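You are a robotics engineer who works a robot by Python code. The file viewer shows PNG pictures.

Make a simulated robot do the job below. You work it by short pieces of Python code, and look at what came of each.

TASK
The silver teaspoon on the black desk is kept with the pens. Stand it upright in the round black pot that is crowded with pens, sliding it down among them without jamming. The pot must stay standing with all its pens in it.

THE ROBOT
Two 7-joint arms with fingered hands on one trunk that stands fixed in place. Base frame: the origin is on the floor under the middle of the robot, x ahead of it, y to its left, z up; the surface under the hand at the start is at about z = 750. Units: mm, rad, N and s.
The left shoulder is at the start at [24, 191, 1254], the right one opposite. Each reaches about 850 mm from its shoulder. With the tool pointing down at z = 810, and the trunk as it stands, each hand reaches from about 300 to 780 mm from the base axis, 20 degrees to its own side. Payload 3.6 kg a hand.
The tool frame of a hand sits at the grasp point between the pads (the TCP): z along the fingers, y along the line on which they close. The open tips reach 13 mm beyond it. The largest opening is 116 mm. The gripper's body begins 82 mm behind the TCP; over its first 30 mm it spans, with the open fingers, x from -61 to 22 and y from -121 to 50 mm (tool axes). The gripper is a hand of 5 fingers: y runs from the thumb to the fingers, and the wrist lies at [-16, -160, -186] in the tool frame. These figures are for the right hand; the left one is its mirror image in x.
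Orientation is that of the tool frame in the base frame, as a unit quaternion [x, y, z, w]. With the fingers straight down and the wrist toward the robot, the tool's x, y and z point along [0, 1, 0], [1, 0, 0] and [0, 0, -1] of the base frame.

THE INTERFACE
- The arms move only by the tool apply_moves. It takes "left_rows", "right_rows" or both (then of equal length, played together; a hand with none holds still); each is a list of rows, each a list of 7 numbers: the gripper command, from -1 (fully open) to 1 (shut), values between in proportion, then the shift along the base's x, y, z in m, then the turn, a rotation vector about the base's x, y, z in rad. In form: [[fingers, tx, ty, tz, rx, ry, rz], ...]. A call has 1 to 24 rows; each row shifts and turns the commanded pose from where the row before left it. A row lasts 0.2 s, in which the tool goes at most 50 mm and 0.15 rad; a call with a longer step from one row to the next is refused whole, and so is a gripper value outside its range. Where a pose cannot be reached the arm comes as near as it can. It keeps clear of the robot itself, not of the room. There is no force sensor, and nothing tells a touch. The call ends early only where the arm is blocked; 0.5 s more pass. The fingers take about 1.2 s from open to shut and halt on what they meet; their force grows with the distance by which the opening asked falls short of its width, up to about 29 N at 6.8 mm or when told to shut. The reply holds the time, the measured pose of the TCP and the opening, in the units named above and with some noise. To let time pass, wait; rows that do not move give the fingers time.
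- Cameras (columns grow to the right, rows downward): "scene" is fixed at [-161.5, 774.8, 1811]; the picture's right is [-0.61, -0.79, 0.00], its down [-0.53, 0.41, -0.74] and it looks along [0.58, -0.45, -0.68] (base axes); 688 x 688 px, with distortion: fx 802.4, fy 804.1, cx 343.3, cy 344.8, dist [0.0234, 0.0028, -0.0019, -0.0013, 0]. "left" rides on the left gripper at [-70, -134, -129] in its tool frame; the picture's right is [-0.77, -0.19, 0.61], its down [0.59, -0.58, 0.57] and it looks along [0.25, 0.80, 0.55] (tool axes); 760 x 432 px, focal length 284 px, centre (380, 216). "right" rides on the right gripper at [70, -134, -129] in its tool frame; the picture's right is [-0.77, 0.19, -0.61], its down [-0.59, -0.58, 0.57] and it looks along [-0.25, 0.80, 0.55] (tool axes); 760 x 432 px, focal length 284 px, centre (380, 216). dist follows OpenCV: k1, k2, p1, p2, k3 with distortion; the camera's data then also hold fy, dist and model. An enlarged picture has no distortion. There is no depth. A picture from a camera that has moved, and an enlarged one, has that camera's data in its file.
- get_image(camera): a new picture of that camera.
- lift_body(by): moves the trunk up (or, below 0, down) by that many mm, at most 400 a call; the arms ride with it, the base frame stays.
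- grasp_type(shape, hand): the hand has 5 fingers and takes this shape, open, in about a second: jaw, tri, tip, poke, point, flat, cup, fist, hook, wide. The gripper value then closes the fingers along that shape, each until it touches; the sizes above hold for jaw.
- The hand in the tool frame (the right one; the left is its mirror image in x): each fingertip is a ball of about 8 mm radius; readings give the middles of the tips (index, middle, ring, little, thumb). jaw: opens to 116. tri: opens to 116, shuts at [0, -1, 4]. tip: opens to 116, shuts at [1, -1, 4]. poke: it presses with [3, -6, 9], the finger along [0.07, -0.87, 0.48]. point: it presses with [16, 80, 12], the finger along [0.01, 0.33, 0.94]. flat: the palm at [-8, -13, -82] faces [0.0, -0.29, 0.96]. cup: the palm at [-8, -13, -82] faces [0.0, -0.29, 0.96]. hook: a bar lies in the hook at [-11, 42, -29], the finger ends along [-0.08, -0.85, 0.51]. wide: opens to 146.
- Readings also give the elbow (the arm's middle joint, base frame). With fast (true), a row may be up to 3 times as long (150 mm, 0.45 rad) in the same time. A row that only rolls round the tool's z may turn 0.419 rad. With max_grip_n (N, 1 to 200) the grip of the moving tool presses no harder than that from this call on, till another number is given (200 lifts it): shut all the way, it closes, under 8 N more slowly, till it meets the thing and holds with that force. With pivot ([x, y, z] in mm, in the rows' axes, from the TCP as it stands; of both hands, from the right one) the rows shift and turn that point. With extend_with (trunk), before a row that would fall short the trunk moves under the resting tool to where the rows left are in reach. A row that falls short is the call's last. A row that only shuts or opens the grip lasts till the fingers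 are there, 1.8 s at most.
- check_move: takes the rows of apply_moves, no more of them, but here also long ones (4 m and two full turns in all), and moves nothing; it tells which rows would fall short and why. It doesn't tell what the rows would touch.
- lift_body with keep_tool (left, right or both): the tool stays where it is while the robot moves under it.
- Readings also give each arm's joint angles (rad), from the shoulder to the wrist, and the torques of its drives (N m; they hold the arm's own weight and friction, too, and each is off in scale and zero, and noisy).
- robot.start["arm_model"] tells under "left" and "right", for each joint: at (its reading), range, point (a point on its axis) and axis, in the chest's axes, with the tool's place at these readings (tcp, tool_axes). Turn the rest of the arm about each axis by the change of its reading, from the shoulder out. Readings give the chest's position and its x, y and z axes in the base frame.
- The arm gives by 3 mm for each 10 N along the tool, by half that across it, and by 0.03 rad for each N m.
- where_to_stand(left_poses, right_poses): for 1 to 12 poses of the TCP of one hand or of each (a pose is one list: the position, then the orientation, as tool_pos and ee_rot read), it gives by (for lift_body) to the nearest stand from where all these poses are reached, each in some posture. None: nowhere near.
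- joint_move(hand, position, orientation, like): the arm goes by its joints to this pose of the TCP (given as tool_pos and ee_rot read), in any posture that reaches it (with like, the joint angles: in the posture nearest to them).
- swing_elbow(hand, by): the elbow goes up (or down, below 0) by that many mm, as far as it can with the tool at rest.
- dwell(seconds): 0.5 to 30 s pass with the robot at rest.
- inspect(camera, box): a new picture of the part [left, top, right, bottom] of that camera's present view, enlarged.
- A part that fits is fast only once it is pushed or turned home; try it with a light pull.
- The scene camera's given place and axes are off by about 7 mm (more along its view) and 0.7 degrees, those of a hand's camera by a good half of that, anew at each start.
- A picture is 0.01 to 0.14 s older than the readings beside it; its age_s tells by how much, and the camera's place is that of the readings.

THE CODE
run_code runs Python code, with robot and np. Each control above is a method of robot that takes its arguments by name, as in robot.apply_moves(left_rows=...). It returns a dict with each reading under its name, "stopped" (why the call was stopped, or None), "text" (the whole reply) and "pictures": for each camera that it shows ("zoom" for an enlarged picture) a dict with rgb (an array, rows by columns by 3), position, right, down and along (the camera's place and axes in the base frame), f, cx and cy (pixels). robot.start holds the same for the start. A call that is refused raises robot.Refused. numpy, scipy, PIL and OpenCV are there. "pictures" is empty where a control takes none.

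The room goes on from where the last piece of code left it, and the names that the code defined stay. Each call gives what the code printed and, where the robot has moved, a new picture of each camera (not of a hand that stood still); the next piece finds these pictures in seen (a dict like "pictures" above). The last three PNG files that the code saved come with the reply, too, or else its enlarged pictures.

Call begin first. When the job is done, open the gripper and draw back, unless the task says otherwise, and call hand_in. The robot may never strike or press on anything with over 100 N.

Request:
begin()

```text
The code runs in /workdir/runs/start0.
t: 0.0
left_tool_pos: [385.5, 458.6, 1051.6]
left_ee_rot: [0.707, 0.707, -0.001, 0.001]
left_width: 115.8
left_shape: jaw
left_fingertips: [[-8.7, 65.7, 4.5], [10.3, 66.1, 4.7], [28.5, 66.0, -0.2], [44.6, 66.3, -20.4], [0.1, -66.6, 3.5]]
left_joint angles: [-0.649, 1.25, 0.747, 2.112, 1.304, -0.892, 0.188]
left_joint torques: [1.68, 12.96, 6.93, 1.66, -0.28, 1.34, 0.05]
left_elbow: [-64.1, 488.9, 1200.6]
right_tool_pos: [580.8, 51.1, 1153.3]
right_ee_rot: [0.707, 0.707, 0.001, -0.001]
right_width: 115.9
right_shape: jaw
right_fingertips: [[8.7, 66.0, 5.3], [-10.3, 66.4, 5.7], [-27.9, 66.5, 0.2], [-43.9, 65.7, -19.3], [-0.4, -66.9, 3.9]]
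right_joint angles: [1.658, 0.632, -1.185, 1.747, -2.26, 1.552, -1.707]
right_joint torques: [18.81, 5.07, 10.42, -1.02, -1.12, -0.17, 0.0]
right_elbow: [364.3, -248.1, 1309.7]
trunk travel left (down, up): [-443.0, 319.0]
chest position: [15.9, -0.9, 1249.7]
chest axes: [[0.9985, 0.0, -0.0544], [0.0, 1.0, -0.0004], [0.0544, 0.0004, 0.9985]]
at 0 s; pictures: scene, right, left
```

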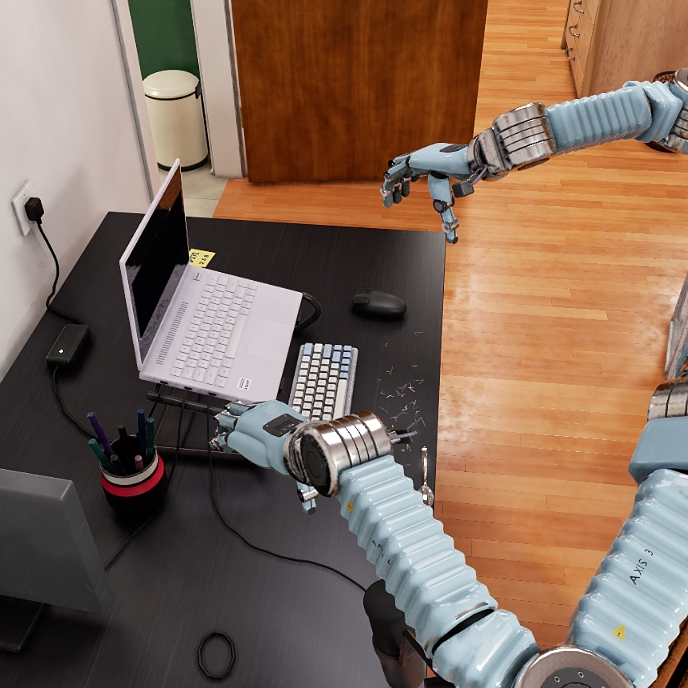

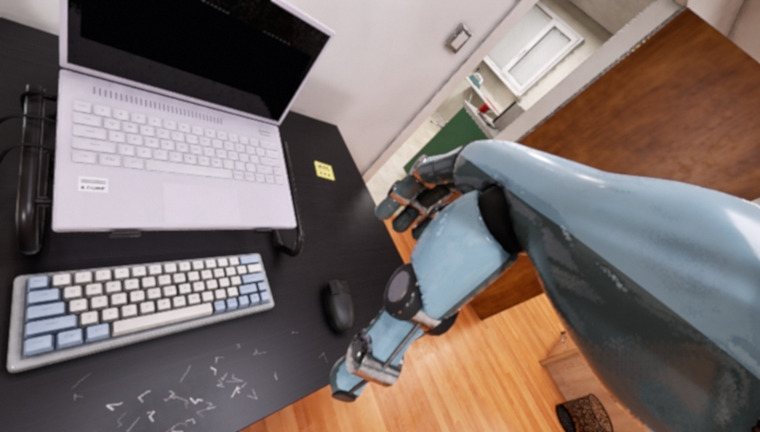

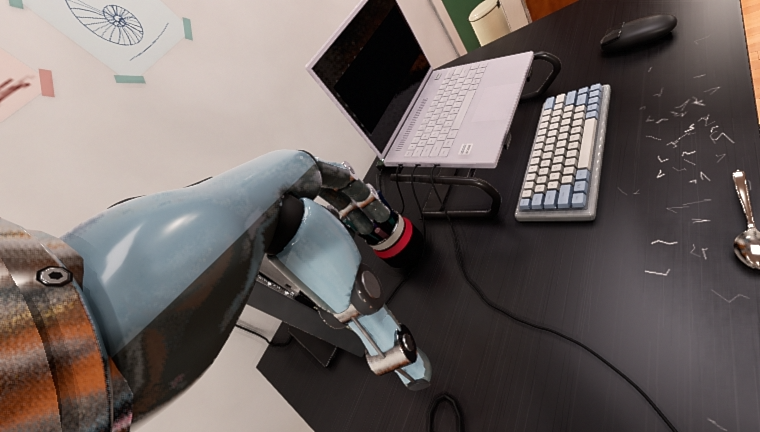

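```python
import json
s=robot.start
print(s.keys())
print(json.dumps(s['arm_model'],default=lambda o: np.array(o).tolist()))
for k,p in s['pictures'].items():
    print(k,{a:(np.round(b,4).tolist() if a!='rgb' and not isinstance(b,str) else None) for a,b in p.items()})
r=robot.inspect(camera='scene',box=[370,400,490,520])
r=robot.inspect(camera='scene',box=[60,390,200,530])
r=robot.inspect(camera='left',box=[640,150,760,290])
print(r['text'])
```

```text
dict_keys(['stopped', 'text', 't', 'left_tool_pos', 'left_ee_rot', 'left_width', 'left_shape', 'left_fingertips', 'left_joint angles', 'left_joint torques', 'left_elbow', 'right_tool_pos', 'right_ee_rot', 'right_width', 'right_shape', 'right_fingertips', 'right_joint angles', 'right_joint torques', 'right_elbow', 'trunk travel left (down, up)', 'chest position', 'chest axes', 'pictures', 'arm_model'])
{"left": {"at": [-0.64961, 1.25035, 0.74683, 2.11098, 1.30394, -0.89204, 0.1885], "range": [[-1.15192, 2.96706], [-0.40143, 2.56563], [-2.56563, 2.56563], [0.03491, 2.51327], [-2.86234, 2.86234], [-2.00713, 2.00713], [-3.00197, 3.00197]], "point": [[19.6, 124.1, 0.1], [7.5, 190.9, 4.0], [-25.4, 276.5, -14.8], [-75.4, 487.2, -55.6], [18.8, 502.3, -40.4], [208.5, 473.7, -1.0], [251.4, 473.8, -35.5]], "axis": [[0.0001, -0.9552, -0.2959], [0.7965, 0.179, -0.5775], [0.3516, -0.9142, 0.2016], [0.1801, -0.1453, -0.9729], [-0.9687, 0.1457, -0.2011], [-0.1174, -0.9823, -0.1462], [-0.7785, -0.0004, 0.6277]], "slides": [false, false, false, false, false, false, false], "tcp": [378.6, 457.6, -178.3], "tool_axes": [[-0.0002, 1.0, 0.0004], [0.9985, 0.0002, 0.0545], [0.0545, 0.0004, -0.9985]]}, "right": {"at": [1.65771, 0.63198, -1.18438, 1.7462, -2.2602, 1.55125, -1.70623], "range": [[-1.15192, 2.96706], [-0.40143, 2.56563], [-2.56563,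 2.56563], [0.03491, 2.51327], [-2.86234, 2.86234], [-2.00713, 2.00713], [-3.00197, 3.00197]], "point": [[19.7, -125.1, 0.0], [39.7, -186.7, 20.9], [127.8, -213.5, 37.2], [341.3, -248.4, 79.1], [378.9, -160.5, 93.3], [398.4, 33.5, 111.5], [441.2, 33.6, 77.0]], "axis": [[-0.0001, -0.9555, 0.2951], [0.0871, -0.294, -0.9518], [0.9418, -0.2872, 0.1749], [-0.2031, -0.0713, 0.9766], [0.0995, 0.9907, 0.093], [-0.6225, 0.1349, -0.7709], [0.7781, 0.0006, -0.6282]], "slides": [false, false, false, false, false, false, false], "tcp": [568.3, 49.9, -65.9], "tool_axes": [[-0.0005, 1.0, 0.0003], [0.9986, 0.0005, 0.0538], [0.0538, 0.0003, -0.9986]]}}
scene {'position': [-161.5, 774.8, 1811.0], 'right': [-0.6145, -0.7889, 0.0], 'down': [-0.5327, 0.415, -0.7375], 'along': [0.5818, -0.4532, -0.6753], 'f': 802.4, 'cx': 343.3, 'cy': 344.8, 'fy': 804.1, 'dist': [0.0234, 0.0028, -0.0019, -0.0013, 0.0], 'model': None, 'age_s': 0.068, 'rgb': None}
right {'position': [446.7, 120.8, 1283.3], 'right': [0.1874, -0.7684, 0.612], 'down': [-0.5765, -0.5905, -0.5648], 'along': [0.7953, -0.247, -0.5536], 'f': 284.0, 'cx': 380.0, 'cy': 216.0, 'age_s': 0.095, 'rgb': None}
left {'position': [251.8, 388.3, 1180.1], 'right': [-0.1874, -0.7695, -0.6106], 'down': [-0.5772, 0.5892, -0.5654], 'along': [0.7948, 0.2465, -0.5545], 'f': 284.0, 'cx': 380.0, 'cy': 216.0, 'age_s': 0.087, 'rgb': None}
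3.09 times; it has an f, cx and cy of its own
at 0 s; pictures: 002_zoom.png, 003_zoom.png, 004_zoom.png
```

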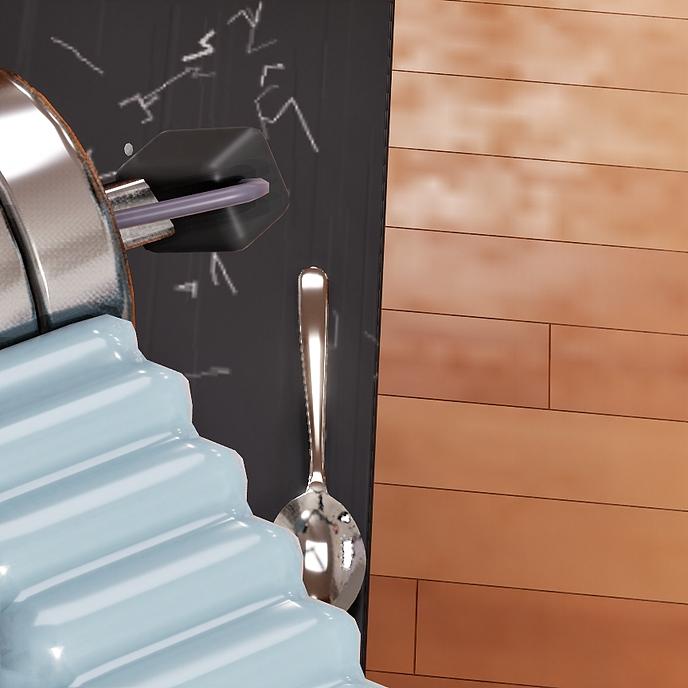

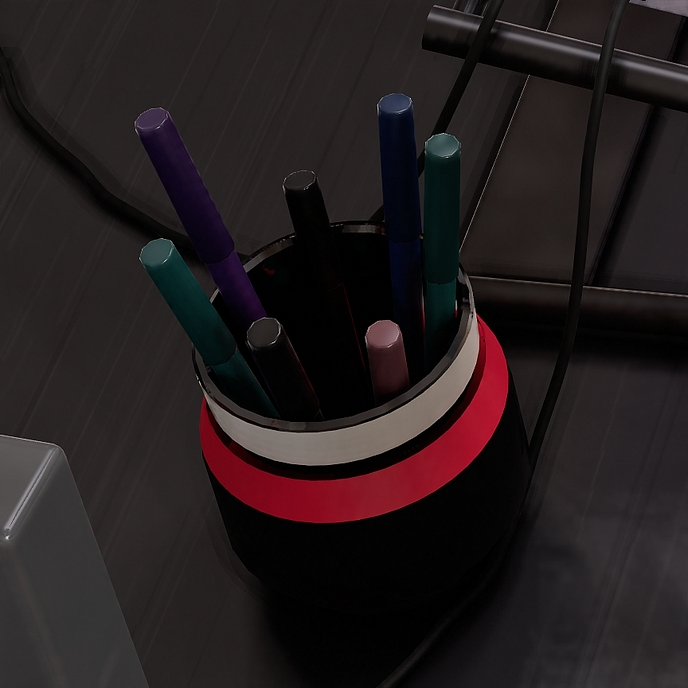

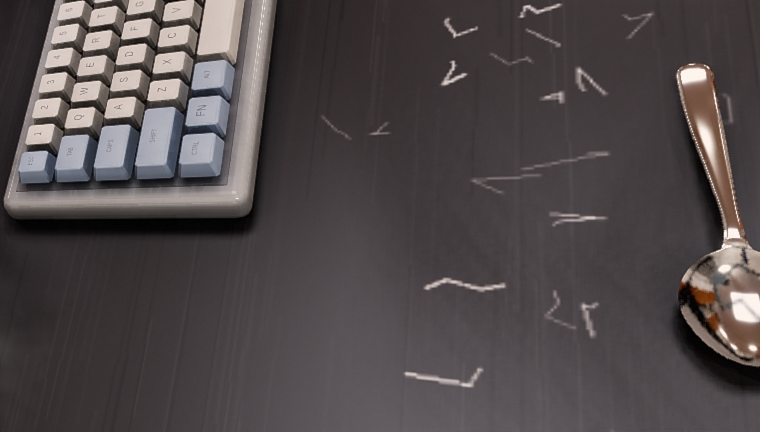

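```python
import cv2
from scipy.spatial.transform import Rotation as Rot
from PIL import Image, ImageDraw
np.set_printoptions(precision=3,suppress=True,linewidth=160)
def ray(p,u,v):
    f=p['f']; fy=p.get('fy',f) or f
    d=p.get('dist',None)
    if d is not None and np.any(np.array(d)!=0):
        K=np.array([[f,0,p['cx']],[0,fy,p['cy']],[0,0,1.]])
        x,y=cv2.undistortPoints(np.array([[[u,v]]],float),K,np.array(d,float))[0,0]
    else:
        x=(u-p['cx'])/f; y=(v-p['cy'])/fy
    dd=np.array(p['along'])+x*np.array(p['right'])+y*np.array(p['down'])
    return np.array(p['position'],float),dd/np.linalg.norm(dd)
def onz(p,u,v,z):
    o,d=ray(p,u,v); return o+d*(z-o[2])/d[2]
def tri(*obs):
    A=np.zeros((3,3));b=np.zeros(3);rs=[]
    for p,u,v in obs:
        o,d=ray(p,u,v);M=np.eye(3)-np.outer(d,d);A+=M;b+=M@o;rs.append((o,M))
    X=np.linalg.solve(A,b)
    return X,[round(float(np.linalg.norm(M@(X-o))),1) for o,M in rs]
def proj(p,X):
    X=np.array(X,float)-np.array(p['position'])
    x=X@np.array(p['right']);y=X@np.array(p['down']);z=X@np.array(p['along'])
    f=p['f']; fy=p.get('fy',f) or f
    x=x/z;y=y/z
    d=p.get('dist',None)
    if d is not None:
        r2=x*x+y*y;k=1+d[0]*r2+d[1]*r2*r2
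        x,y=x*k+2*d[2]*x*y+d[3]*(r2+2*x*x),y*k+d[2]*(r2+2*y*y)+2*d[3]*x*y
    return np.array([f*x+p['cx'],fy*y+p['cy']])
S0=s['pictures']['scene'];L0=s['pictures']['left'];R0=s['pictures']['right']
print('spoon tail',tri((S0,424.5,447),(L0,738,171)))
print('spoon neck',tri((S0,425.3,485),(L0,751,228)))
for z in (750,):
    print(onz(S0,424.5,447,z),onz(S0,425.3,485,z),onz(S0,425.6,508,z))
    print(onz(L0,738,171,z),onz(L0,751,228,z))
    print('edge',onz(S0,444,232,z),onz(S0,438.7,400,z),onz(S0,434,515,z))
    print('pot',onz(S0,135,500,z))
    print('monitor',onz(S0,20,650,z))
print('mouse',tri((S0,379,304),(L0,638,32),(R0,338,305)))
print('laptop corner',tri((S0,302,293),(L0,533,53),(R0,296,227)))
print('laptop corner2',tri((S0,277,402),(L0,496,165),(R0,53,229)))
print('laptop top',tri((S0,121,262),(L0,307,66)))
print('pot rim',onz(S0,129,455,850))
z=r['pictures']['zoom'];print({a:b for a,b in z.items() if a!='rgb'})
```

```text
spoon tail (array([536.534,  31.416, 630.852]), [6.0, 6.0])
spoon neck (array([456.125, 104.474, 645.478]), [1.2, 1.2])
[461.849 112.199 750.   ] [400.784 165.773 750.   ] [366.529 196.221 750.   ]
[478.249 103.731 750.   ] [416.085 158.931 750.   ]
edge [ 913.13  -357.184  750.   ] [528.513  16.979 750.   ] [348.336 194.756 750.   ]
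pot [666.82 555.43 750.  ]
monitor [535.306 795.749 750.   ]
mouse (array([817.349, -81.792, 753.37 ]), [12.1, 6.2, 6.8])
laptop corner (array([840.777,  97.945, 855.404]), [11.6, 3.3, 8.6])
laptop corner2 (array([616.072, 312.092, 870.219]), [7.4, 1.2, 8.6])
laptop top (array([ 756.878,  452.722, 1132.464]), [7.1, 7.1])
pot rim [671.09  544.209 850.   ]
{'position': array([ 251.8,  388.3, 1180.1]), 'right': array([-0.187, -0.769, -0.611]), 'down': array([-0.577,  0.589, -0.565]), 'along': array([ 0.795,  0.246, -0.554]), 'f': 876.5, 'cx': -412.6, 'cy': 203.7, 'age_s': 0.087}
at 0 s; pictures: none, as the robot has not moved
```

```python
r=robot.inspect(camera='scene',box=[310,540,458,688])
r=robot.inspect(camera='scene',box=[0,380,308,688])
r=robot.inspect(camera='left',box=[220,130,520,400])
for z in (750,850,950,1000): print(z,onz(S0,383,598,z))
```

```text
750 [287.125 351.909 750.   ]
850 [244.842 391.767 850.   ]
950 [202.559 431.625 950.   ]
1000 [ 181.417  451.554 1000.   ]
at 0 s; pictures: 005_zoom.png, 006_zoom.png, 007_zoom.png
```

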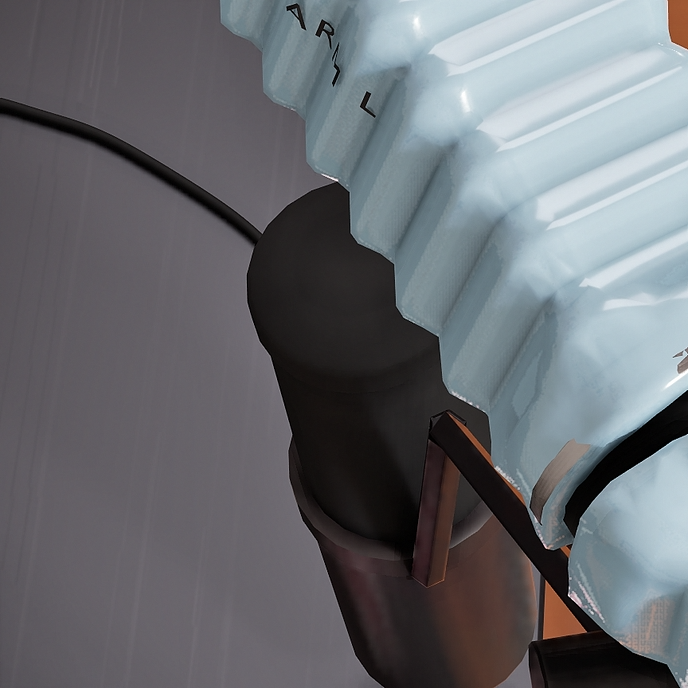

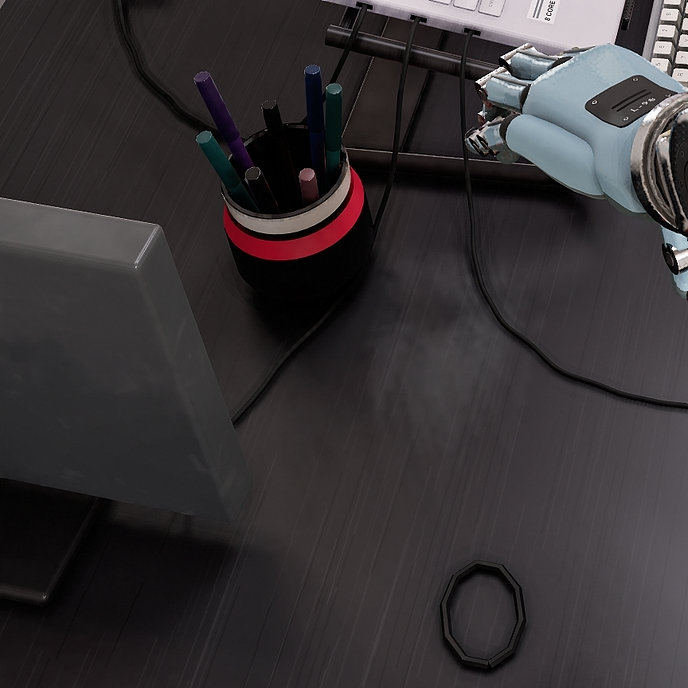

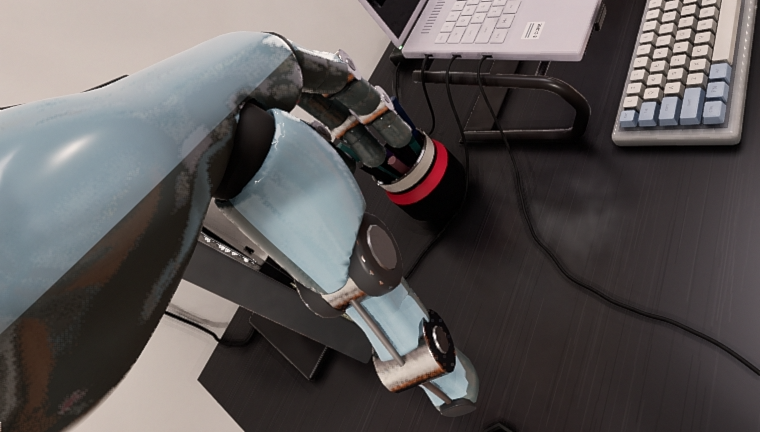

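```python
state={'r':s}
grip={'left':-1.0,'right':-1.0}
def upd(r):
    if 'left_tool_pos' in r or 'right_tool_pos' in r:
        d=dict(state['r']); d.update(r); state['r']=d
    return r
def pose(h):
    r=state['r']; return np.array(r[h+'_tool_pos'],float),Rot.from_quat(r[h+'_ee_rot'])
def frame(y=None,z=None,x=None):
    if x is None:
        z=np.array(z,float);z/=np.linalg.norm(z);y=np.array(y,float);y-=z*(y@z);y/=np.linalg.norm(y);x=np.cross(y,z)
    return Rot.from_matrix(np.array([x,y,z]).T)
def down(yaw):
    a=np.radians(yaw);return frame(y=[np.cos(a),np.sin(a),0],z=[0,0,-1])
def mkrows(h,P,R=None,step=35,astep=0.11,g=None,frm=None):
    p0,r0=frm if frm is not None else pose(h)
    if R is None: R=r0
    d=np.array(P,float)-p0; rv=(R*r0.inv()).as_rotvec()
    n=int(max(1,np.ceil(np.linalg.norm(d)/step),np.ceil(np.linalg.norm(rv)/astep)))
    gg=grip[h] if g is None else g
    return [[float(gg)]+list(map(float,d/n/1000))+list(map(float,rv/n)) for _ in range(n)]
def show(h):
    r=state['r'];p,R=pose(h)
    print(h,'t',r['t'],'pos',p,'y',R.as_matrix()[:,1],'z',R.as_matrix()[:,2],'w',r[h+'_width'],'elbow',r[h+'_elbow'],'q',r[h+'_joint angles'],'chest',r['chest position'])
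def go(h,P,R=None,step=35,astep=0.11,g=None,quiet=False,**kw):
    rows=mkrows(h,P,R,step,astep,g)
    if g is not None: grip[h]=g
    for i in range(0,len(rows),24):
        r=upd(robot.apply_moves(**{h+'_rows':rows[i:i+24]},**kw))
        if r['stopped']:
            print('STOPPED',r['stopped']);print(r['text']);break
    if not quiet: show(h)
    return r
def chk(h,P,R=None,frm=None):
    rows=mkrows(h,P,R,step=48,astep=0.145)
    r=robot.check_move(**{h+'_rows':rows[:24]});print(len(rows),r['text']);return r
chk('right',[520,80,1150],down(80))
```

```text
10 every row is in reach
right fingertips at the last pose, as now bent (base frame): [[522.0, 146.0, 1146.0], [541.0, 143.0, 1146.0], [558.0, 139.0, 1151.0], [574.0, 137.0, 1171.0], [508.0, 13.0, 1147.0]]
at 0 s; pictures: scene
```

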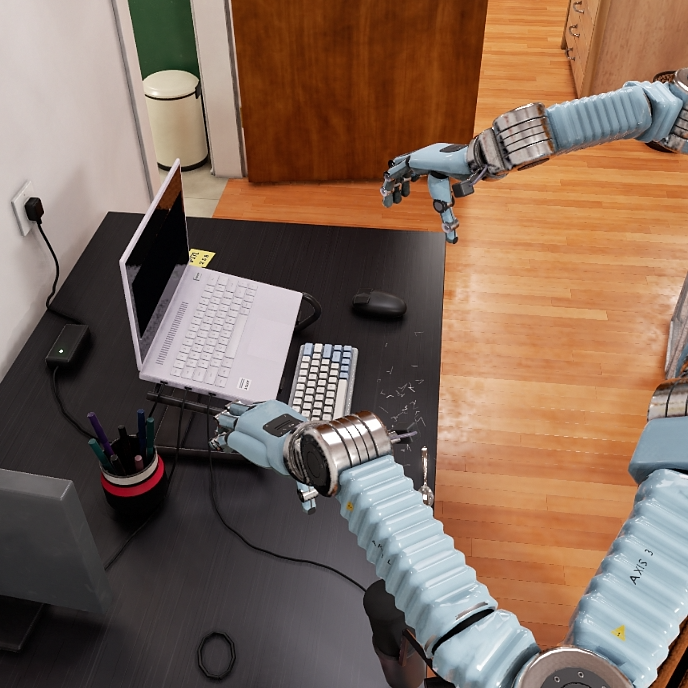

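```python
r=go('right',[520,40,1100],down(80))
print(r['text'])
```

```text
right t 4.3 pos [ 519.9   38.  1100.8] y [0.173 0.985 0.002] z [ 0.004  0.002 -1.   ] w 115.9 elbow [304.6, -233.3, 1461.9] q [2.269, 0.7, -2.498, 1.611, -2.459, -0.609, -1.859] chest [15.9, -0.9, 1249.4]
t: 4.3
left_tool_pos: [385.3, 458.7, 1051.4]
left_ee_rot: [0.707, 0.707, -0.001, 0.001]
left_width: 116.1
left_shape: jaw
left_fingertips: [[-8.7, 65.7, 4.5], [10.3, 66.1, 4.7], [28.5, 66.0, -0.2], [44.6, 66.3, -20.4], [0.1, -66.6, 3.5]]
left_joint angles: [-0.651, 1.25, 0.749, 2.112, 1.306, -0.892, 0.188]
left_joint torques: [1.63, 13.15, 7.07, 1.35, -0.23, 1.31, 0.05]
left_elbow: [-64.1, 488.9, 1200.6]
right_tool_pos: [519.9, 38.0, 1100.8]
right_ee_rot: [0.087, 0.996, 0.001, 0.002]
right_width: 115.9
right_shape: jaw
right_fingertips: [[8.7, 66.0, 5.3], [-10.3, 66.4, 5.7], [-27.9, 66.5, 0.2], [-43.9, 65.7, -19.3], [-0.4, -66.9, 3.9]]
right_joint angles: [2.269, 0.7, -2.498, 1.611, -2.459, -0.609, -1.859]
right_joint torques: [18.87, 4.07, 5.23, -4.65, 0.71, -0.14, 0.04]
right_elbow: [304.6, -233.3, 1461.9]
right joints allow a turn about the tool's z of: [2.967, -0.873]
trunk travel left (down, up): [-443.0, 319.0]
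chest position: [15.9, -0.9, 1249.4]
chest axes: [[0.9985, 0.0, -0.0546], [0.0, 1.0, -0.0004], [0.0546, 0.0004, 0.9985]]
at 4 s; pictures: scene, right
```

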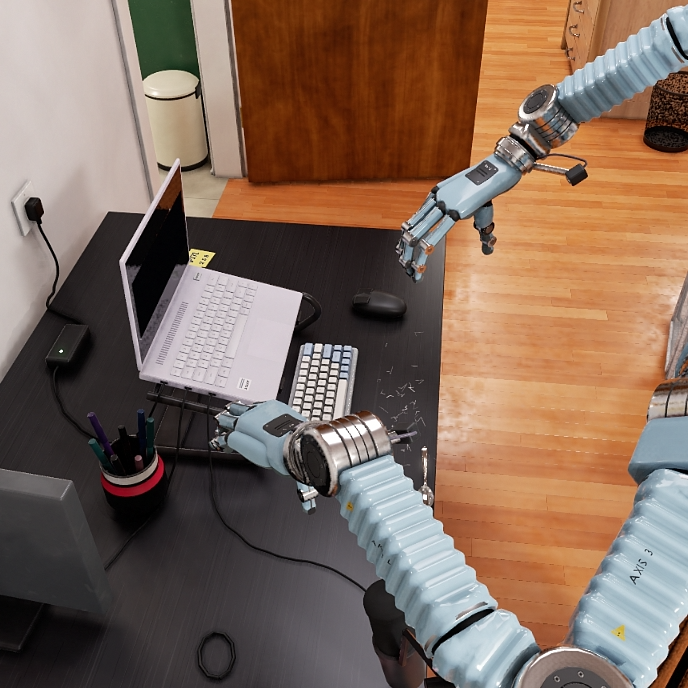

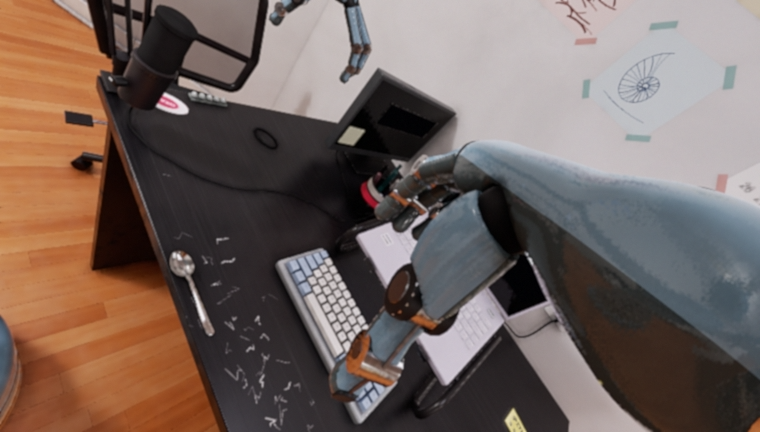

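```python
R1=seen['right'];S1=seen['scene']
print('mic top',tri((S0,383,598),(R1,177,20)))
print('spoon tail',tri((S0,424.5,447),(L0,738,171),(R1,212,334)))
print('spoon neck',tri((S0,425.3,485),(L0,751,228),(R1,188,277)))
print('mon top',tri((S0,72,482),(R1,456,113)))
print('mon bot',tri((S0,108,612),(R1,407,161),(L0,366,356)))
print('ring',tri((S0,217,655),(R1,265,138),(L0,446,418)))
Z1=robot.inspect(camera='right',box=[130,235,270,350])['pictures']['zoom']
Z2=robot.inspect(camera='right',box=[50,0,300,150])['pictures']['zoom']
```

```text
mic top (array([197.985, 435.819, 960.614]), [0.1, 0.1])
spoon tail (array([476.675, 100.889, 738.661]), [7.3, 7.0, 0.5])
spoon neck (array([407.65 , 163.128, 751.286]), [6.8, 7.7, 1.2])
mon top (array([ 645.862,  633.53 , 1034.162]), [99.9, 99.9])
mon bot (array([579.558, 664.839, 819.915]), [94.6, 174.7, 80.3])
ring (array([375.791, 583.942, 746.164]), [11.0, 4.5, 11.0])
at 4 s; pictures: 012_zoom.png, 013_zoom.png
```

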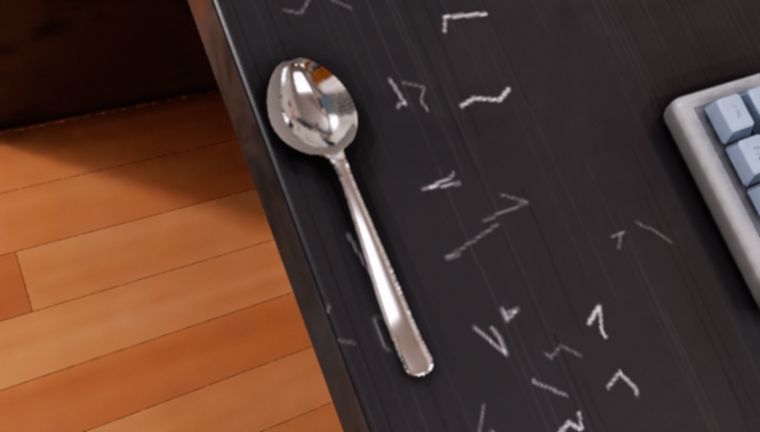

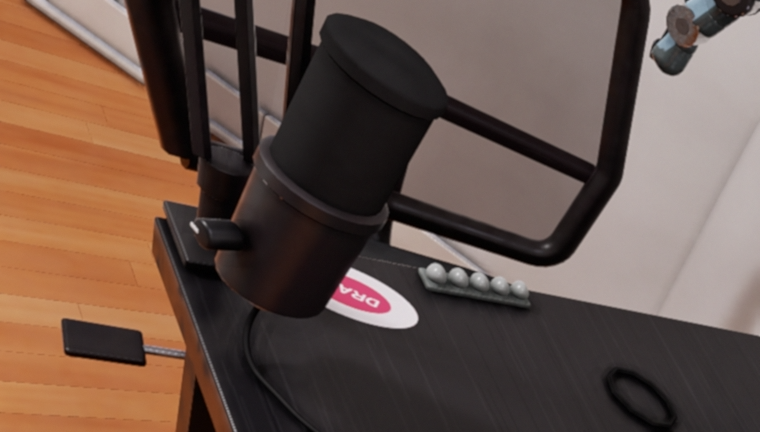

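```python
print('mon top',tri((S0,72,482),(R1,380,69)))
print('mon bot',tri((S0,108,612),(R1,332,146),(L0,366,356)))
print('mon bot',tri((S0,108,612),(R1,332,146)))
for nm,uv in dict(tail=(421,375),neck=(337,155),tip=(298,59),bl=(269,108),br=(356,112)).items():
    print(nm,onz(Z1,*uv,750),onz(Z1,*uv,758))
p,R=pose('right')
Rn=Rot.from_rotvec([0,0,np.radians(15)])*R
Rn=Rn*Rot.from_rotvec([-np.radians(30),0,0])
print(Rn.as_matrix())
chk('right',[470,20,1180],Rn)
```

```text
mon top (array([ 512.725,  662.964, 1046.013]), [5.7, 5.7])
mon bot (array([519.315, 681.187, 773.805]), [18.5, 22.4, 4.0])
mon bot (array([520.715, 681.112, 775.38 ]), [20.5, 20.5])
tail [474.981  95.599 750.   ] [474.175  92.627 758.   ]
neck [406.637 165.772 750.   ] [406.972 161.628 758.   ]
tip [373.357 198.796 750.   ] [374.248 194.1   758.   ]
bl [375.786 173.915 750.   ] [376.636 169.635 758.   ]
br [403.495 186.41  750.   ] [403.882 181.922 758.   ]
[[-0.996 -0.078 -0.041]
 [-0.087  0.861  0.5  ]
 [-0.004  0.502 -0.865]]
5 every row is in reach
right fingertips at the last pose, as now bent (base frame): [[455.0, 79.0, 1208.0], [474.0, 81.0, 1208.0], [492.0, 80.0, 1212.0], [509.0, 71.0, 1230.0], [474.0, -35.0, 1143.0]]
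at 4 s; pictures: scene
```

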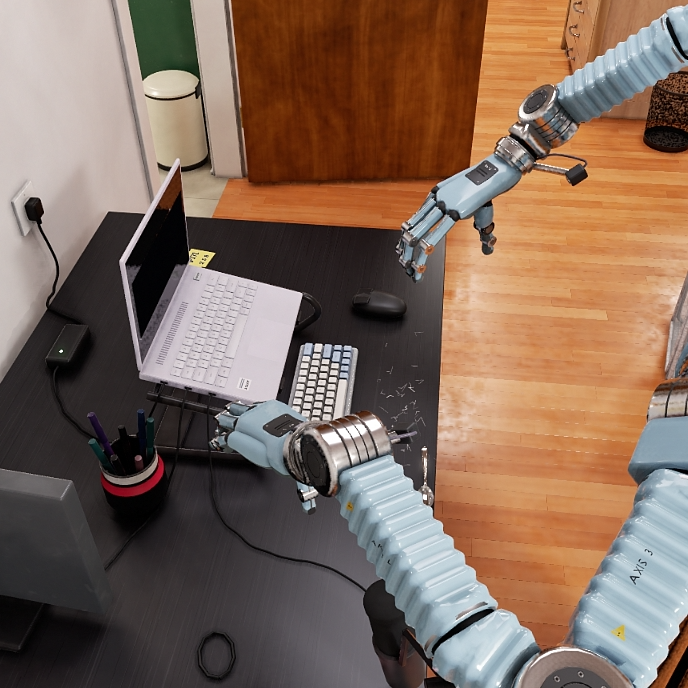

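```python
r=go('right',[470,20,1180],Rn)
```

```text
right t 6.0 pos [ 470.    19.7 1181.2] y [-0.073  0.864  0.499] z [-0.038  0.497 -0.867] w 115.9 elbow [291.6, -335.5, 1413.9] q [2.058, 1.019, -2.283, 1.649, -2.414, -1.004, -2.169] chest [16.0, -1.0, 1249.3]
at 6 s; pictures: scene, right
```

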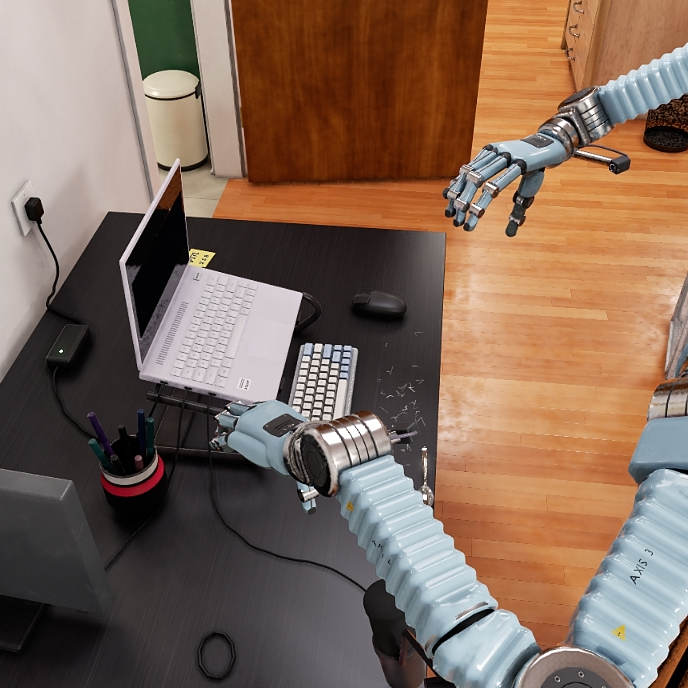

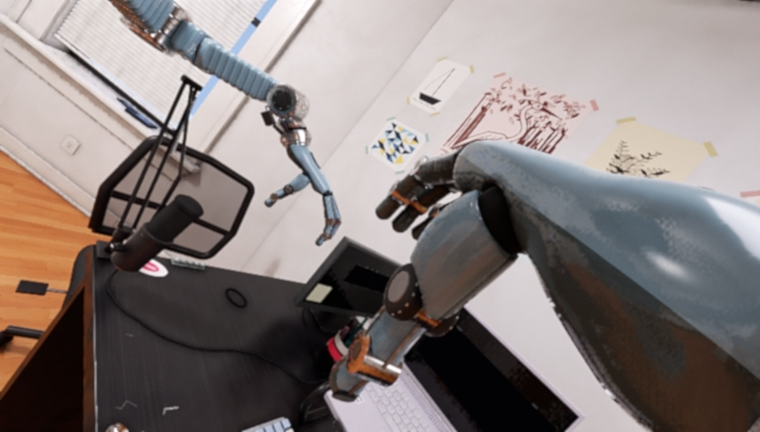

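```python
R2=seen['right']
print('base',onz(R1,118,82,750),onz(R2,112,248,750))
o,d=ray(R2,190,82)
for y in (400,450,500,550,600,650,700,800): print(o+d*(y-o[1])/d[1])
print('mic',tri((S0,383,598),(R1,177,20),(R2,189,206)))
Z=robot.inspect(camera='right',box=[40,60,300,290])['pictures']['zoom']
Z_=robot.inspect(camera='scene',box=[380,588,500,688])['pictures']['zoom']
```

```text
base [105.752 482.903 750.   ] [103.004 485.07  750.   ]
[  90.402  400.    1158.127]
[  61.676  450.    1152.064]
[  32.949  500.    1146.001]
[   4.223  550.    1139.938]
[ -24.504  600.    1133.875]
[ -53.231  650.    1127.812]
[ -81.957  700.    1121.749]
[-139.41   800.    1109.623]
mic (array([198.615, 434.277, 957.066]), [0.9, 3.9, 4.2])
at 6 s; pictures: 018_zoom.png, 019_zoom.png
```

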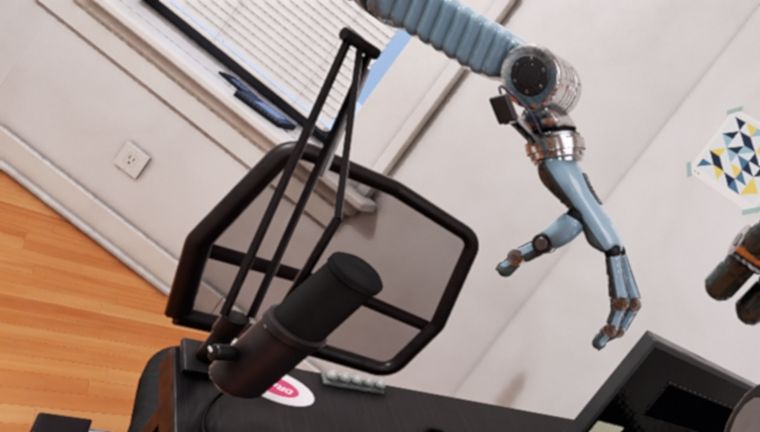

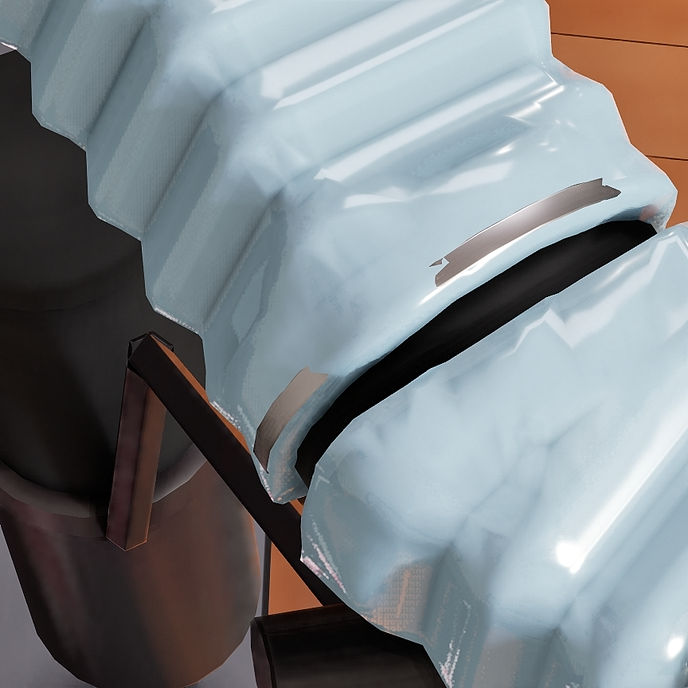

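```python
print(tri((Z_,262,650),(Z,376,53)))
print(tri((Z_,140,345),(Z,340,218)))
p,R=pose('right')
Rn2=Rot.from_rotvec([0,0,np.radians(-5)])*R
r=go('right',[380,-80,1330],Rn2)
```

```text
(array([  37.688,  532.153, 1144.997]), [0.4, 0.4])
(array([144.002, 453.078, 986.281]), [1.2, 1.2])
right t 7.6 pos [ 379.8  -79.1 1328.7] y [-0.002  0.868  0.497] z [ 0.006  0.497 -0.868] w 115.9 elbow [135.8, -438.3, 1439.4] q [2.539, 1.58, -2.365, 1.932, -2.796, -0.998, -1.618] chest [16.6, 0.3, 1250.5]
at 8 s; pictures: scene, right
```

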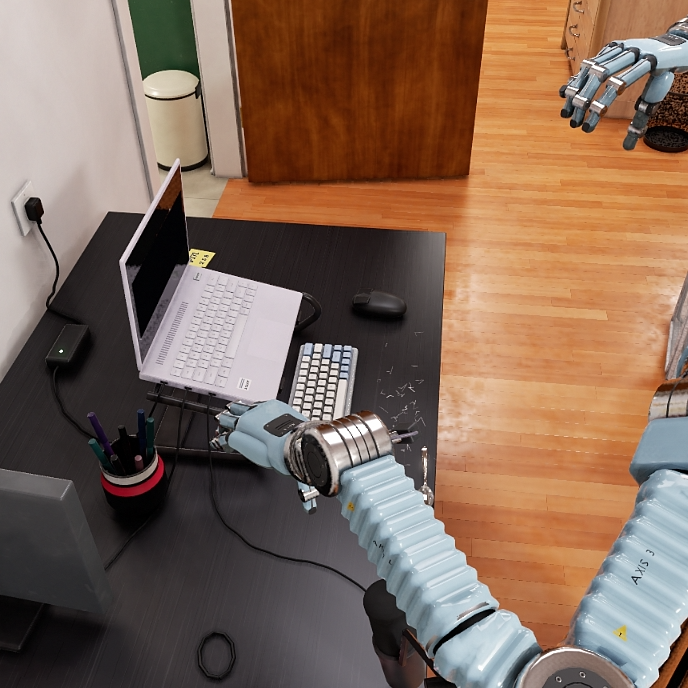

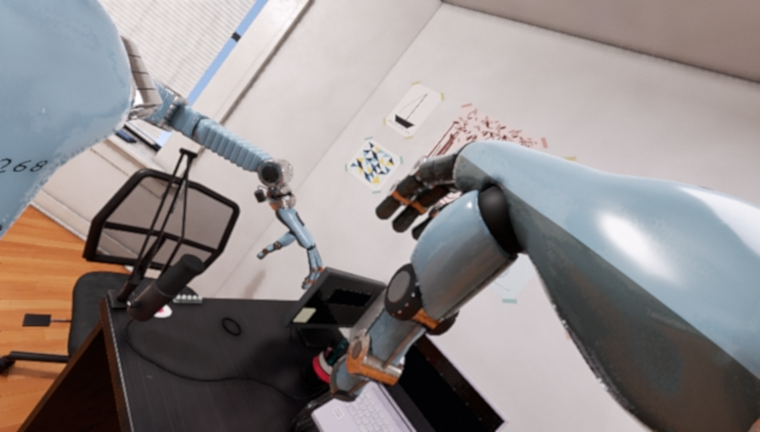

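```python
R3=seen['right']
print(tri((R3,188,153),(R2,190,82)))
r=upd(robot.lift_body(by=80)); print(r['text'])
AM=s['arm_model']
def fk(h,q,r=None,chest=None):
    r=r or state['r'];m=AM[h]
    C=np.array(r['chest axes']).T; c=np.array(r['chest position']) if chest is None else np.array(chest)
    Rm=np.eye(3);t=np.zeros(3);pts=[]
    for i in range(7):
        p=np.array(m['point'][i]);a=np.array(m['axis'][i]);a=a/np.linalg.norm(a)
        pts.append(Rm@p+t)
        Ri=Rot.from_rotvec(a*(q[i]-m['at'][i])).as_matrix()
        t=Rm@(p-Ri@p)+t;Rm=Rm@Ri
    tcp=Rm@np.array(m['tcp'])+t;T=Rm@np.array(m['tool_axes']).T
    return C@tcp+c,Rot.from_matrix(C@T),np.array([C@p+c for p in pts])
for h in ('left','right'):
    p,R,pts=fk(h,state['r'][h+'_joint angles']);print(p,pose(h)[0],(R*pose(h)[1].inv()).magnitude(),pts[3],state['r'][h+'_elbow'])
```

```text
(array([  39.142,  487.915, 1146.805]), [0.9, 0.9])
t: 9.1
left_tool_pos: [385.1, 458.3, 1131.1]
left_ee_rot: [0.707, 0.707, -0.002, 0.001]
left_width: 116.1
left_shape: jaw
left_fingertips: [[-8.7, 65.7, 4.5], [10.3, 66.1, 4.7], [28.5, 66.0, -0.2], [44.6, 66.3, -20.4], [0.1, -66.6, 3.5]]
left_joint angles: [-0.466, 1.141, 0.681, 2.096, 1.243, -1.065, 0.134]
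left_joint torques: [1.89, 15.76, 7.17, 3.32, -0.12, 1.28, 0.15]
left_elbow: [-50.6, 480.2, 1233.0]
right_tool_pos: [379.2, -77.9, 1407.4]
right_ee_rot: [-0.001, 0.966, 0.257, 0.002]
right_width: 115.9
right_shape: jaw
right_fingertips: [[8.7, 66.0, 5.3], [-10.3, 66.4, 5.7], [-27.9, 66.5, 0.2], [-43.9, 65.7, -19.3], [-0.4, -66.9, 3.9]]
right_joint angles: [2.29, 1.588, -2.119, 1.904, -2.864, -0.991, -1.557]
right_joint torques: [12.31, -2.18, 9.07, -3.43, 1.16, -0.01, 0.07]
right_elbow: [138.2, -442.4, 1506.1]
trunk travel left (down, up): [-523.0, 239.0]
chest position: [7.2, 1.1, 1331.4]
chest axes: [[0.9997, 0.0, -0.0229], [0.0, 1.0, -0.0002], [0.0229, 0.0002, 0.9997]]
[ 384.812  458.96  1130.881] [ 385.1  458.3 1131.1] 0.003847885365915303 [ -51.496  480.793 1231.609] [-50.6, 480.2, 1233.0]
[ 379.31   -78.065 1407.393] [ 379.2  -77.9 1407.4] 0.0024003855746192525 [ 139.463 -443.516 1505.705] [138.2, -442.4, 1506.1]
at 9 s; pictures: scene, right, left
```

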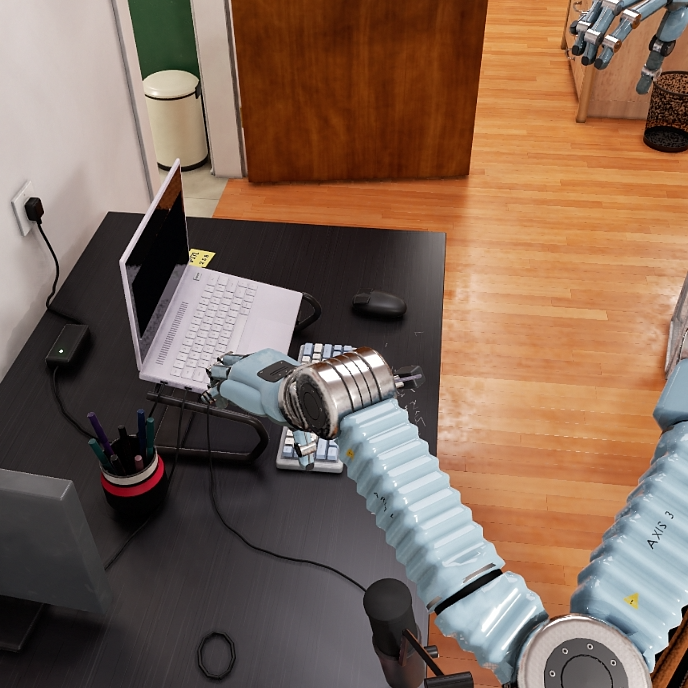

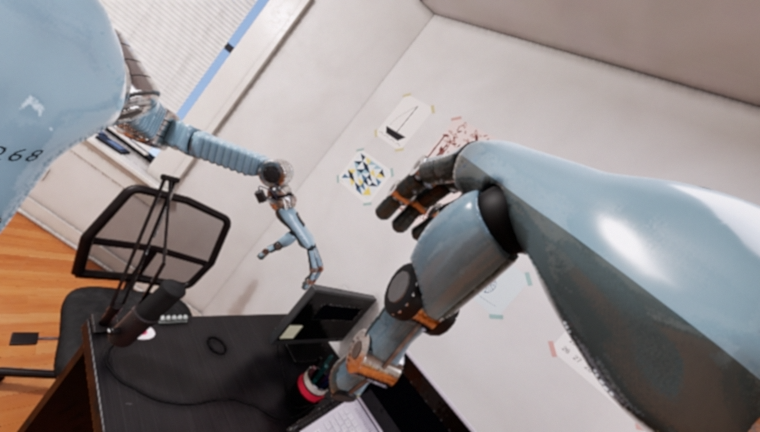

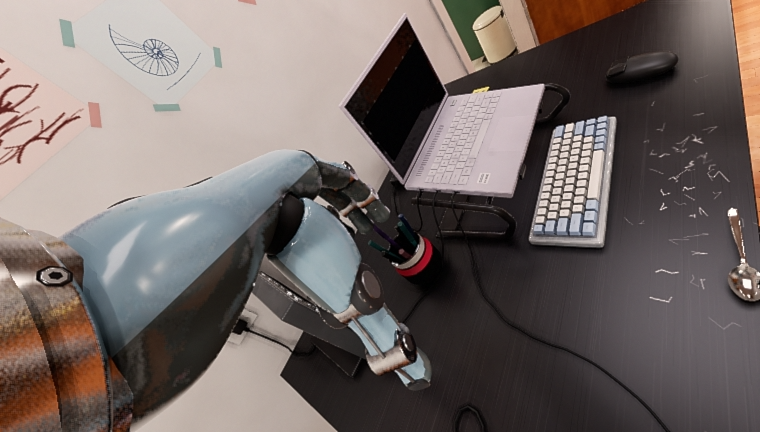

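```python
from scipy.optimize import least_squares
OBS=[((104,484,750),(30,510,1146),20),((30,510,1146),(144,453,986),15),((30,490,1146),(30,535,1146),25),((198,435,820),(198,435,945),35),((144,453,986),(170,445,900),15)]
def segd(a,b,c,d):
    t=np.linspace(0,1,15)[:,None];A=np.array(a)*(1-t)+np.array(b)*t;B=np.array(c)*(1-t)+np.array(d)*t
    return np.linalg.norm(A[:,None]-B[None],axis=2).min()
def clear(pts):
    segs=[(pts[1],pts[3],60),(pts[3],pts[4],60),(pts[4],pts[5],48)]
    return min(segd(a,b,c,d)-r1-r2 for a,b,r1 in segs for c,d,r2 in OBS)
def ik(h,P,R,q0,chest=None,fix=None):
    rg=np.array(AM[h]['range']);q0=np.clip(q0,rg[:,0]+.03,rg[:,1]-.03)
    def f(q):
        p,Rr,pts=fk(h,q,chest=chest)
        e=list((p-P)/100)+list((Rr*R.inv()).as_rotvec())+list(0.002*(q-q0))
        if fix is not None: e.append(0.05*(q[fix[0]]-fix[1]))
        return e
    o=least_squares(f,q0,bounds=(rg[:,0]+.02,rg[:,1]-.02),max_nfev=60)
    p,Rr,pts=fk(h,o.x,chest=chest)
    return o.x,np.linalg.norm(p-P)+100*(Rr*R.inv()).magnitude(),pts
def family(h,P,R,chest,q0):
    for q3 in (-1,-.5,0,.5,1,1.5,2):
        qq=np.array(q0,float);qq[2]=q3
        q,e,pts=ik(h,np.array(P,float),R,qq,chest,(2,q3))
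        if e<3: print('  q',q,'elb',pts[3].round(),'wr',pts[5].round(),'clr',round(clear(pts)))
ql=np.array(state['r']['left_joint angles'])
print(clear(fk('left',ql)[2]))
T=np.array([0.715,-0.70,0]);T/=np.linalg.norm(T);N=np.array([0.70,0.715,0]);N/=np.linalg.norm(N)
def gA(al):
    a=np.radians(al);return frame(y=N,z=np.cos(a)*np.array([0,0,-1.])+np.sin(a)*T)
def ins(al,yaw):
    # spoon tail direction in the tool: sin(al) z - cos(al) x ; y horizontal at bearing yaw
    a=np.radians(al);b=np.radians(yaw);y=np.array([np.cos(b),np.sin(b),0]);hh=np.cross([0,0,1],y)
    return frame(y=y,z=np.cos(a)*hh+np.sin(a)*np.array([0,0,-1.]))
for cz in (1330,1250):
  for al in (0,30):
    print('grasp',cz,al);family('left',[390,180,760],gA(al),[10,0,cz],ql)
    for yaw in (-20,10):
        print('ins',cz,al,yaw);family('left',[670,545,915],ins(al,yaw),[10,0,cz],ql)
```

```text
18.00816880987459
grasp 1330 0
  q [ 0.199  0.428 -0.999  1.584 -0.431 -1.55   1.888] elb [ 104.  297. 1043.] wr [266.  77. 946.] clr 95
  q [-0.098  0.086 -0.502  1.569 -0.824 -1.252  1.479] elb [  17.  205. 1017.] wr [266.  77. 946.] clr 195
  q [-0.226 -0.381 -0.02   1.561 -1.15  -0.814  1.148] elb [  -7.   75. 1041.] wr [266.  77. 946.] clr 261
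  q [-0.226 -0.381 -0.02   1.561 -1.148 -0.813  1.147] elb [  -7.   75. 1041.] wr [266.  77. 946.] clr 261
  q [-0.226 -0.381 -0.019  1.561 -1.147 -0.813  1.146] elb [  -7.   75. 1041.] wr [266.  77. 946.] clr 261
  q [-0.226 -0.381 -0.019  1.561 -1.146 -0.813  1.145] elb [  -7.   75. 1041.] wr [266.  77. 946.] clr 261
  q [-0.226 -0.381 -0.019  1.562 -1.145 -0.812  1.143] elb [  -7.   75. 1041.] wr [266.  78. 946.] clr 261
ins 1330 0 -20
ins 1330 0 10
grasp 1330 30
  q [ 0.022  0.572 -0.999  1.635 -0.729 -1.14   2.448] elb [  46.  340. 1054.] wr [201. 141. 913.] clr 70
  q [-0.265  0.242 -0.5    1.621 -0.915 -0.782  2.05 ] elb [ -39.  252. 1030.] wr [201. 141. 913.] clr 177
  q [-0.387 -0.251  0.005  1.613 -0.834 -0.339  1.386] elb [ -58.  112. 1039.] wr [201. 141. 913.] clr 211
  q [-0.375 -0.381  0.147  1.613 -0.601 -0.244  1.013] elb [ -47.   78. 1048.] wr [201. 141. 913.] clr 211
  q [-0.375 -0.381  0.148  1.613 -0.594 -0.244  1.006] elb [ -47.   78. 1048.] wr [201. 141. 913.] clr 211
  q [-0.375 -0.381  0.149  1.613 -0.587 -0.243  0.999] elb [ -47.   78. 1048.] wr [201. 141. 913.] clr 211
  q [-0.375 -0.381  0.15   1.613 -0.58  -0.242  0.993] elb [ -47.   78. 1048.] wr [201. 142. 913.] clr 210
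ins 1330 30 -20
  q [ 0.702  0.836 -1.     0.615 -1.148 -0.237  1.481] elb [ 232.  383. 1175.] wr [ 467.  456. 1022.] clr 113
  q [ 0.603  0.734 -0.499  0.609 -1.297 -0.095  1.176] elb [ 222.  370. 1150.] wr [ 467.  456. 1022.] clr 88
  q [ 0.568  0.595 -0.005  0.606  1.281 -0.06  -1.88 ] elb [ 221.  348. 1130.] wr [ 467.  456. 1022.] clr 75
  q [ 0.603  0.448  0.498  0.609  1.173 -0.217 -2.281] elb [ 231.  319. 1119.] wr [ 467.  456. 1022.] clr 82
  q [ 0.701  0.335  0.997  0.616  0.942 -0.364 -2.564] elb [ 251.  292. 1122.] wr [ 467.  456. 1022.] clr 107
  q [ 0.839  0.285  1.497  0.62   0.699 -0.487 -2.84 ] elb [ 274.  275. 1140.] wr [ 467.  456. 1022.] clr 140
  q [ 0.919  0.29   1.768  0.621  0.555 -0.542 -2.982] elb [ 287.  272. 1154.] wr [ 467.  456. 1023.] clr 157
ins 1330 30 10
grasp 1250 0
  q [ 0.251  0.531 -0.999  1.891 -0.34  -1.782  1.801] elb [121. 325. 980.] wr [266.  77. 946.] clr 44
  q [-0.12   0.1   -0.502  1.872 -0.775 -1.443  1.273] elb [  9. 209. 937.] wr [266.  77. 946.] clr 192
  q [-0.286 -0.381 -0.148  1.861 -1.023 -1.011  0.916] elb [-22.  71. 965.] wr [266.  77. 946.] clr 231
  q [-0.286 -0.381 -0.147  1.862 -1.022 -1.011  0.915] elb [-22.  71. 965.] wr [266.  77. 946.] clr 231
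  q [-0.286 -0.381 -0.147  1.862 -1.021 -1.011  0.914] elb [-22.  71. 965.] wr [266.  77. 946.] clr 231
  q [-0.286 -0.381 -0.146  1.862 -1.019 -1.011  0.913] elb [-22.  71. 965.] wr [266.  77. 946.] clr 231
  q [-0.285 -0.381 -0.146  1.863 -1.018 -1.011  0.912] elb [-22.  71. 965.] wr [266.  78. 947.] clr 231
ins 1250 0 -20
  q [ 0.641  0.868 -1.002  0.813 -1.148 -0.666  1.044] elb [ 216.  394. 1090.] wr [456. 425. 931.] clr 34
  q [ 0.512  0.738 -0.504  0.805 -1.503 -0.479  0.959] elb [ 199.  376. 1055.] wr [456. 425. 931.] clr 4
  q [ 0.464  0.553 -0.011  0.802 -2.09  -0.277  1.085] elb [ 195.  342. 1025.] wr [456. 425. 931.] clr 2
  q [ 0.481  0.428  0.298  0.804 -2.842 -0.189  1.541] elb [ 201.  314. 1013.] wr [456. 425. 931.] clr 20
  q [ 0.638  0.204  0.994  0.813 -1.355  0.364 -0.603] elb [ 236.  257. 1016.] wr [456. 425. 931.] clr 78
  q [ 0.483  0.421  0.309  0.807 -2.842 -0.185  1.529] elb [ 202.  313. 1013.] wr [456. 423. 932.] clr 21
  q [ 1.001  0.173  1.994  0.815 -2.169  0.773 -0.75 ] elb [ 300.  230. 1078.] wr [456. 425. 931.] clr 146
ins 1250 0 10
grasp 1250 30
  q [ 0.041  0.702 -0.998  1.97  -0.596 -1.333  2.306] elb [ 53. 375. 996.] wr [201. 141. 913.] clr 40
  q [-0.313  0.298 -0.498  1.952 -0.729 -0.964  1.802] elb [-55. 268. 957.] wr [201. 141. 913.] clr 172
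  q [-0.481 -0.381  0.002  1.941 -0.464 -0.497  0.856] elb [-72.  71. 978.] wr [201. 141. 913.] clr 212
  q [-0.481 -0.381  0.003  1.941 -0.46  -0.496  0.853] elb [-72.  71. 978.] wr [201. 141. 913.] clr 211
  q [-0.481 -0.381  0.004  1.942 -0.456 -0.496  0.849] elb [-72.  71. 978.] wr [201. 141. 913.] clr 211
  q [-0.481 -0.381  0.005  1.942 -0.452 -0.496  0.846] elb [-72.  71. 978.] wr [201. 141. 913.] clr 211
  q [-0.48  -0.381  0.006  1.942 -0.448 -0.496  0.842] elb [-72.  71. 978.] wr [201. 142. 913.] clr 210
ins 1250 30 -20
  q [ 0.7    1.082 -0.997  1.026 -0.334 -0.331  0.736] elb [ 206.  435. 1146.] wr [ 467.  456. 1022.] clr 75
  q [ 0.53   0.93  -0.499  1.017 -0.006 -0.29   0.001] elb [ 190.  419. 1097.] wr [ 467.  456. 1022.] clr 39
  q [ 0.466  0.694 -0.002  1.012  0.359 -0.34  -0.855] elb [ 190.  378. 1050.] wr [ 467.  456. 1022.] clr 11
  q [ 0.529  0.434  0.496  1.017  0.489 -0.466 -1.538] elb [ 212.  319. 1023.] wr [ 467.  456. 1022.] clr 32
  q [ 0.699  0.237  0.996  1.027  0.442 -0.6   -2.049] elb [ 251.  263. 1032.] wr [ 467.  456. 1022.] clr 88
  q [ 0.929  0.154  1.495  1.032  0.324 -0.706 -2.473] elb [ 294.  229. 1069.] wr [ 467.  456. 1022.] clr 142
  q [ 1.117  0.178  1.886  1.03   0.204 -0.762 -2.782] elb [ 322.  222. 1112.] wr [ 467.  456. 1022.] clr 175
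ins 1250 30 10
  q [ 0.872  0.817 -1.     0.814 -0.085 -0.885  0.587] elb [ 269.  367. 1128.] wr [ 539.  366. 1022.] clr 111
  q [ 0.744  0.684 -0.501  0.807 -0.355 -0.842  0.335] elb [ 258.  349. 1090.] wr [ 539.  366. 1022.] clr 83
  q [ 0.697  0.495 -0.002  0.803 -0.65  -0.739  0.075] elb [ 257.  312. 1060.] wr [ 539.  366. 1022.] clr 83
  q [ 0.743  0.299  0.497  0.807 -0.95  -0.581 -0.173] elb [ 269.  266. 1050.] wr [ 539.  366. 1022.] clr 115
  q [ 0.871  0.151  0.996  0.814 -1.24  -0.389 -0.387] elb [ 290.  225. 1063.] wr [ 539.  366. 1022.] clr 161
  q [ 1.047  0.088  1.494  0.819 -1.579 -0.181 -0.509] elb [ 314.  199. 1095.] wr [ 539.  366. 1022.] clr 203
  q [ 1.187  0.105  1.872  0.819 -2.727 -0.037  0.301] elb [ 331.  193. 1126.] wr [ 539.  366. 1022.] clr 228
at 9 s; pictures: none, as the robot has not moved
```

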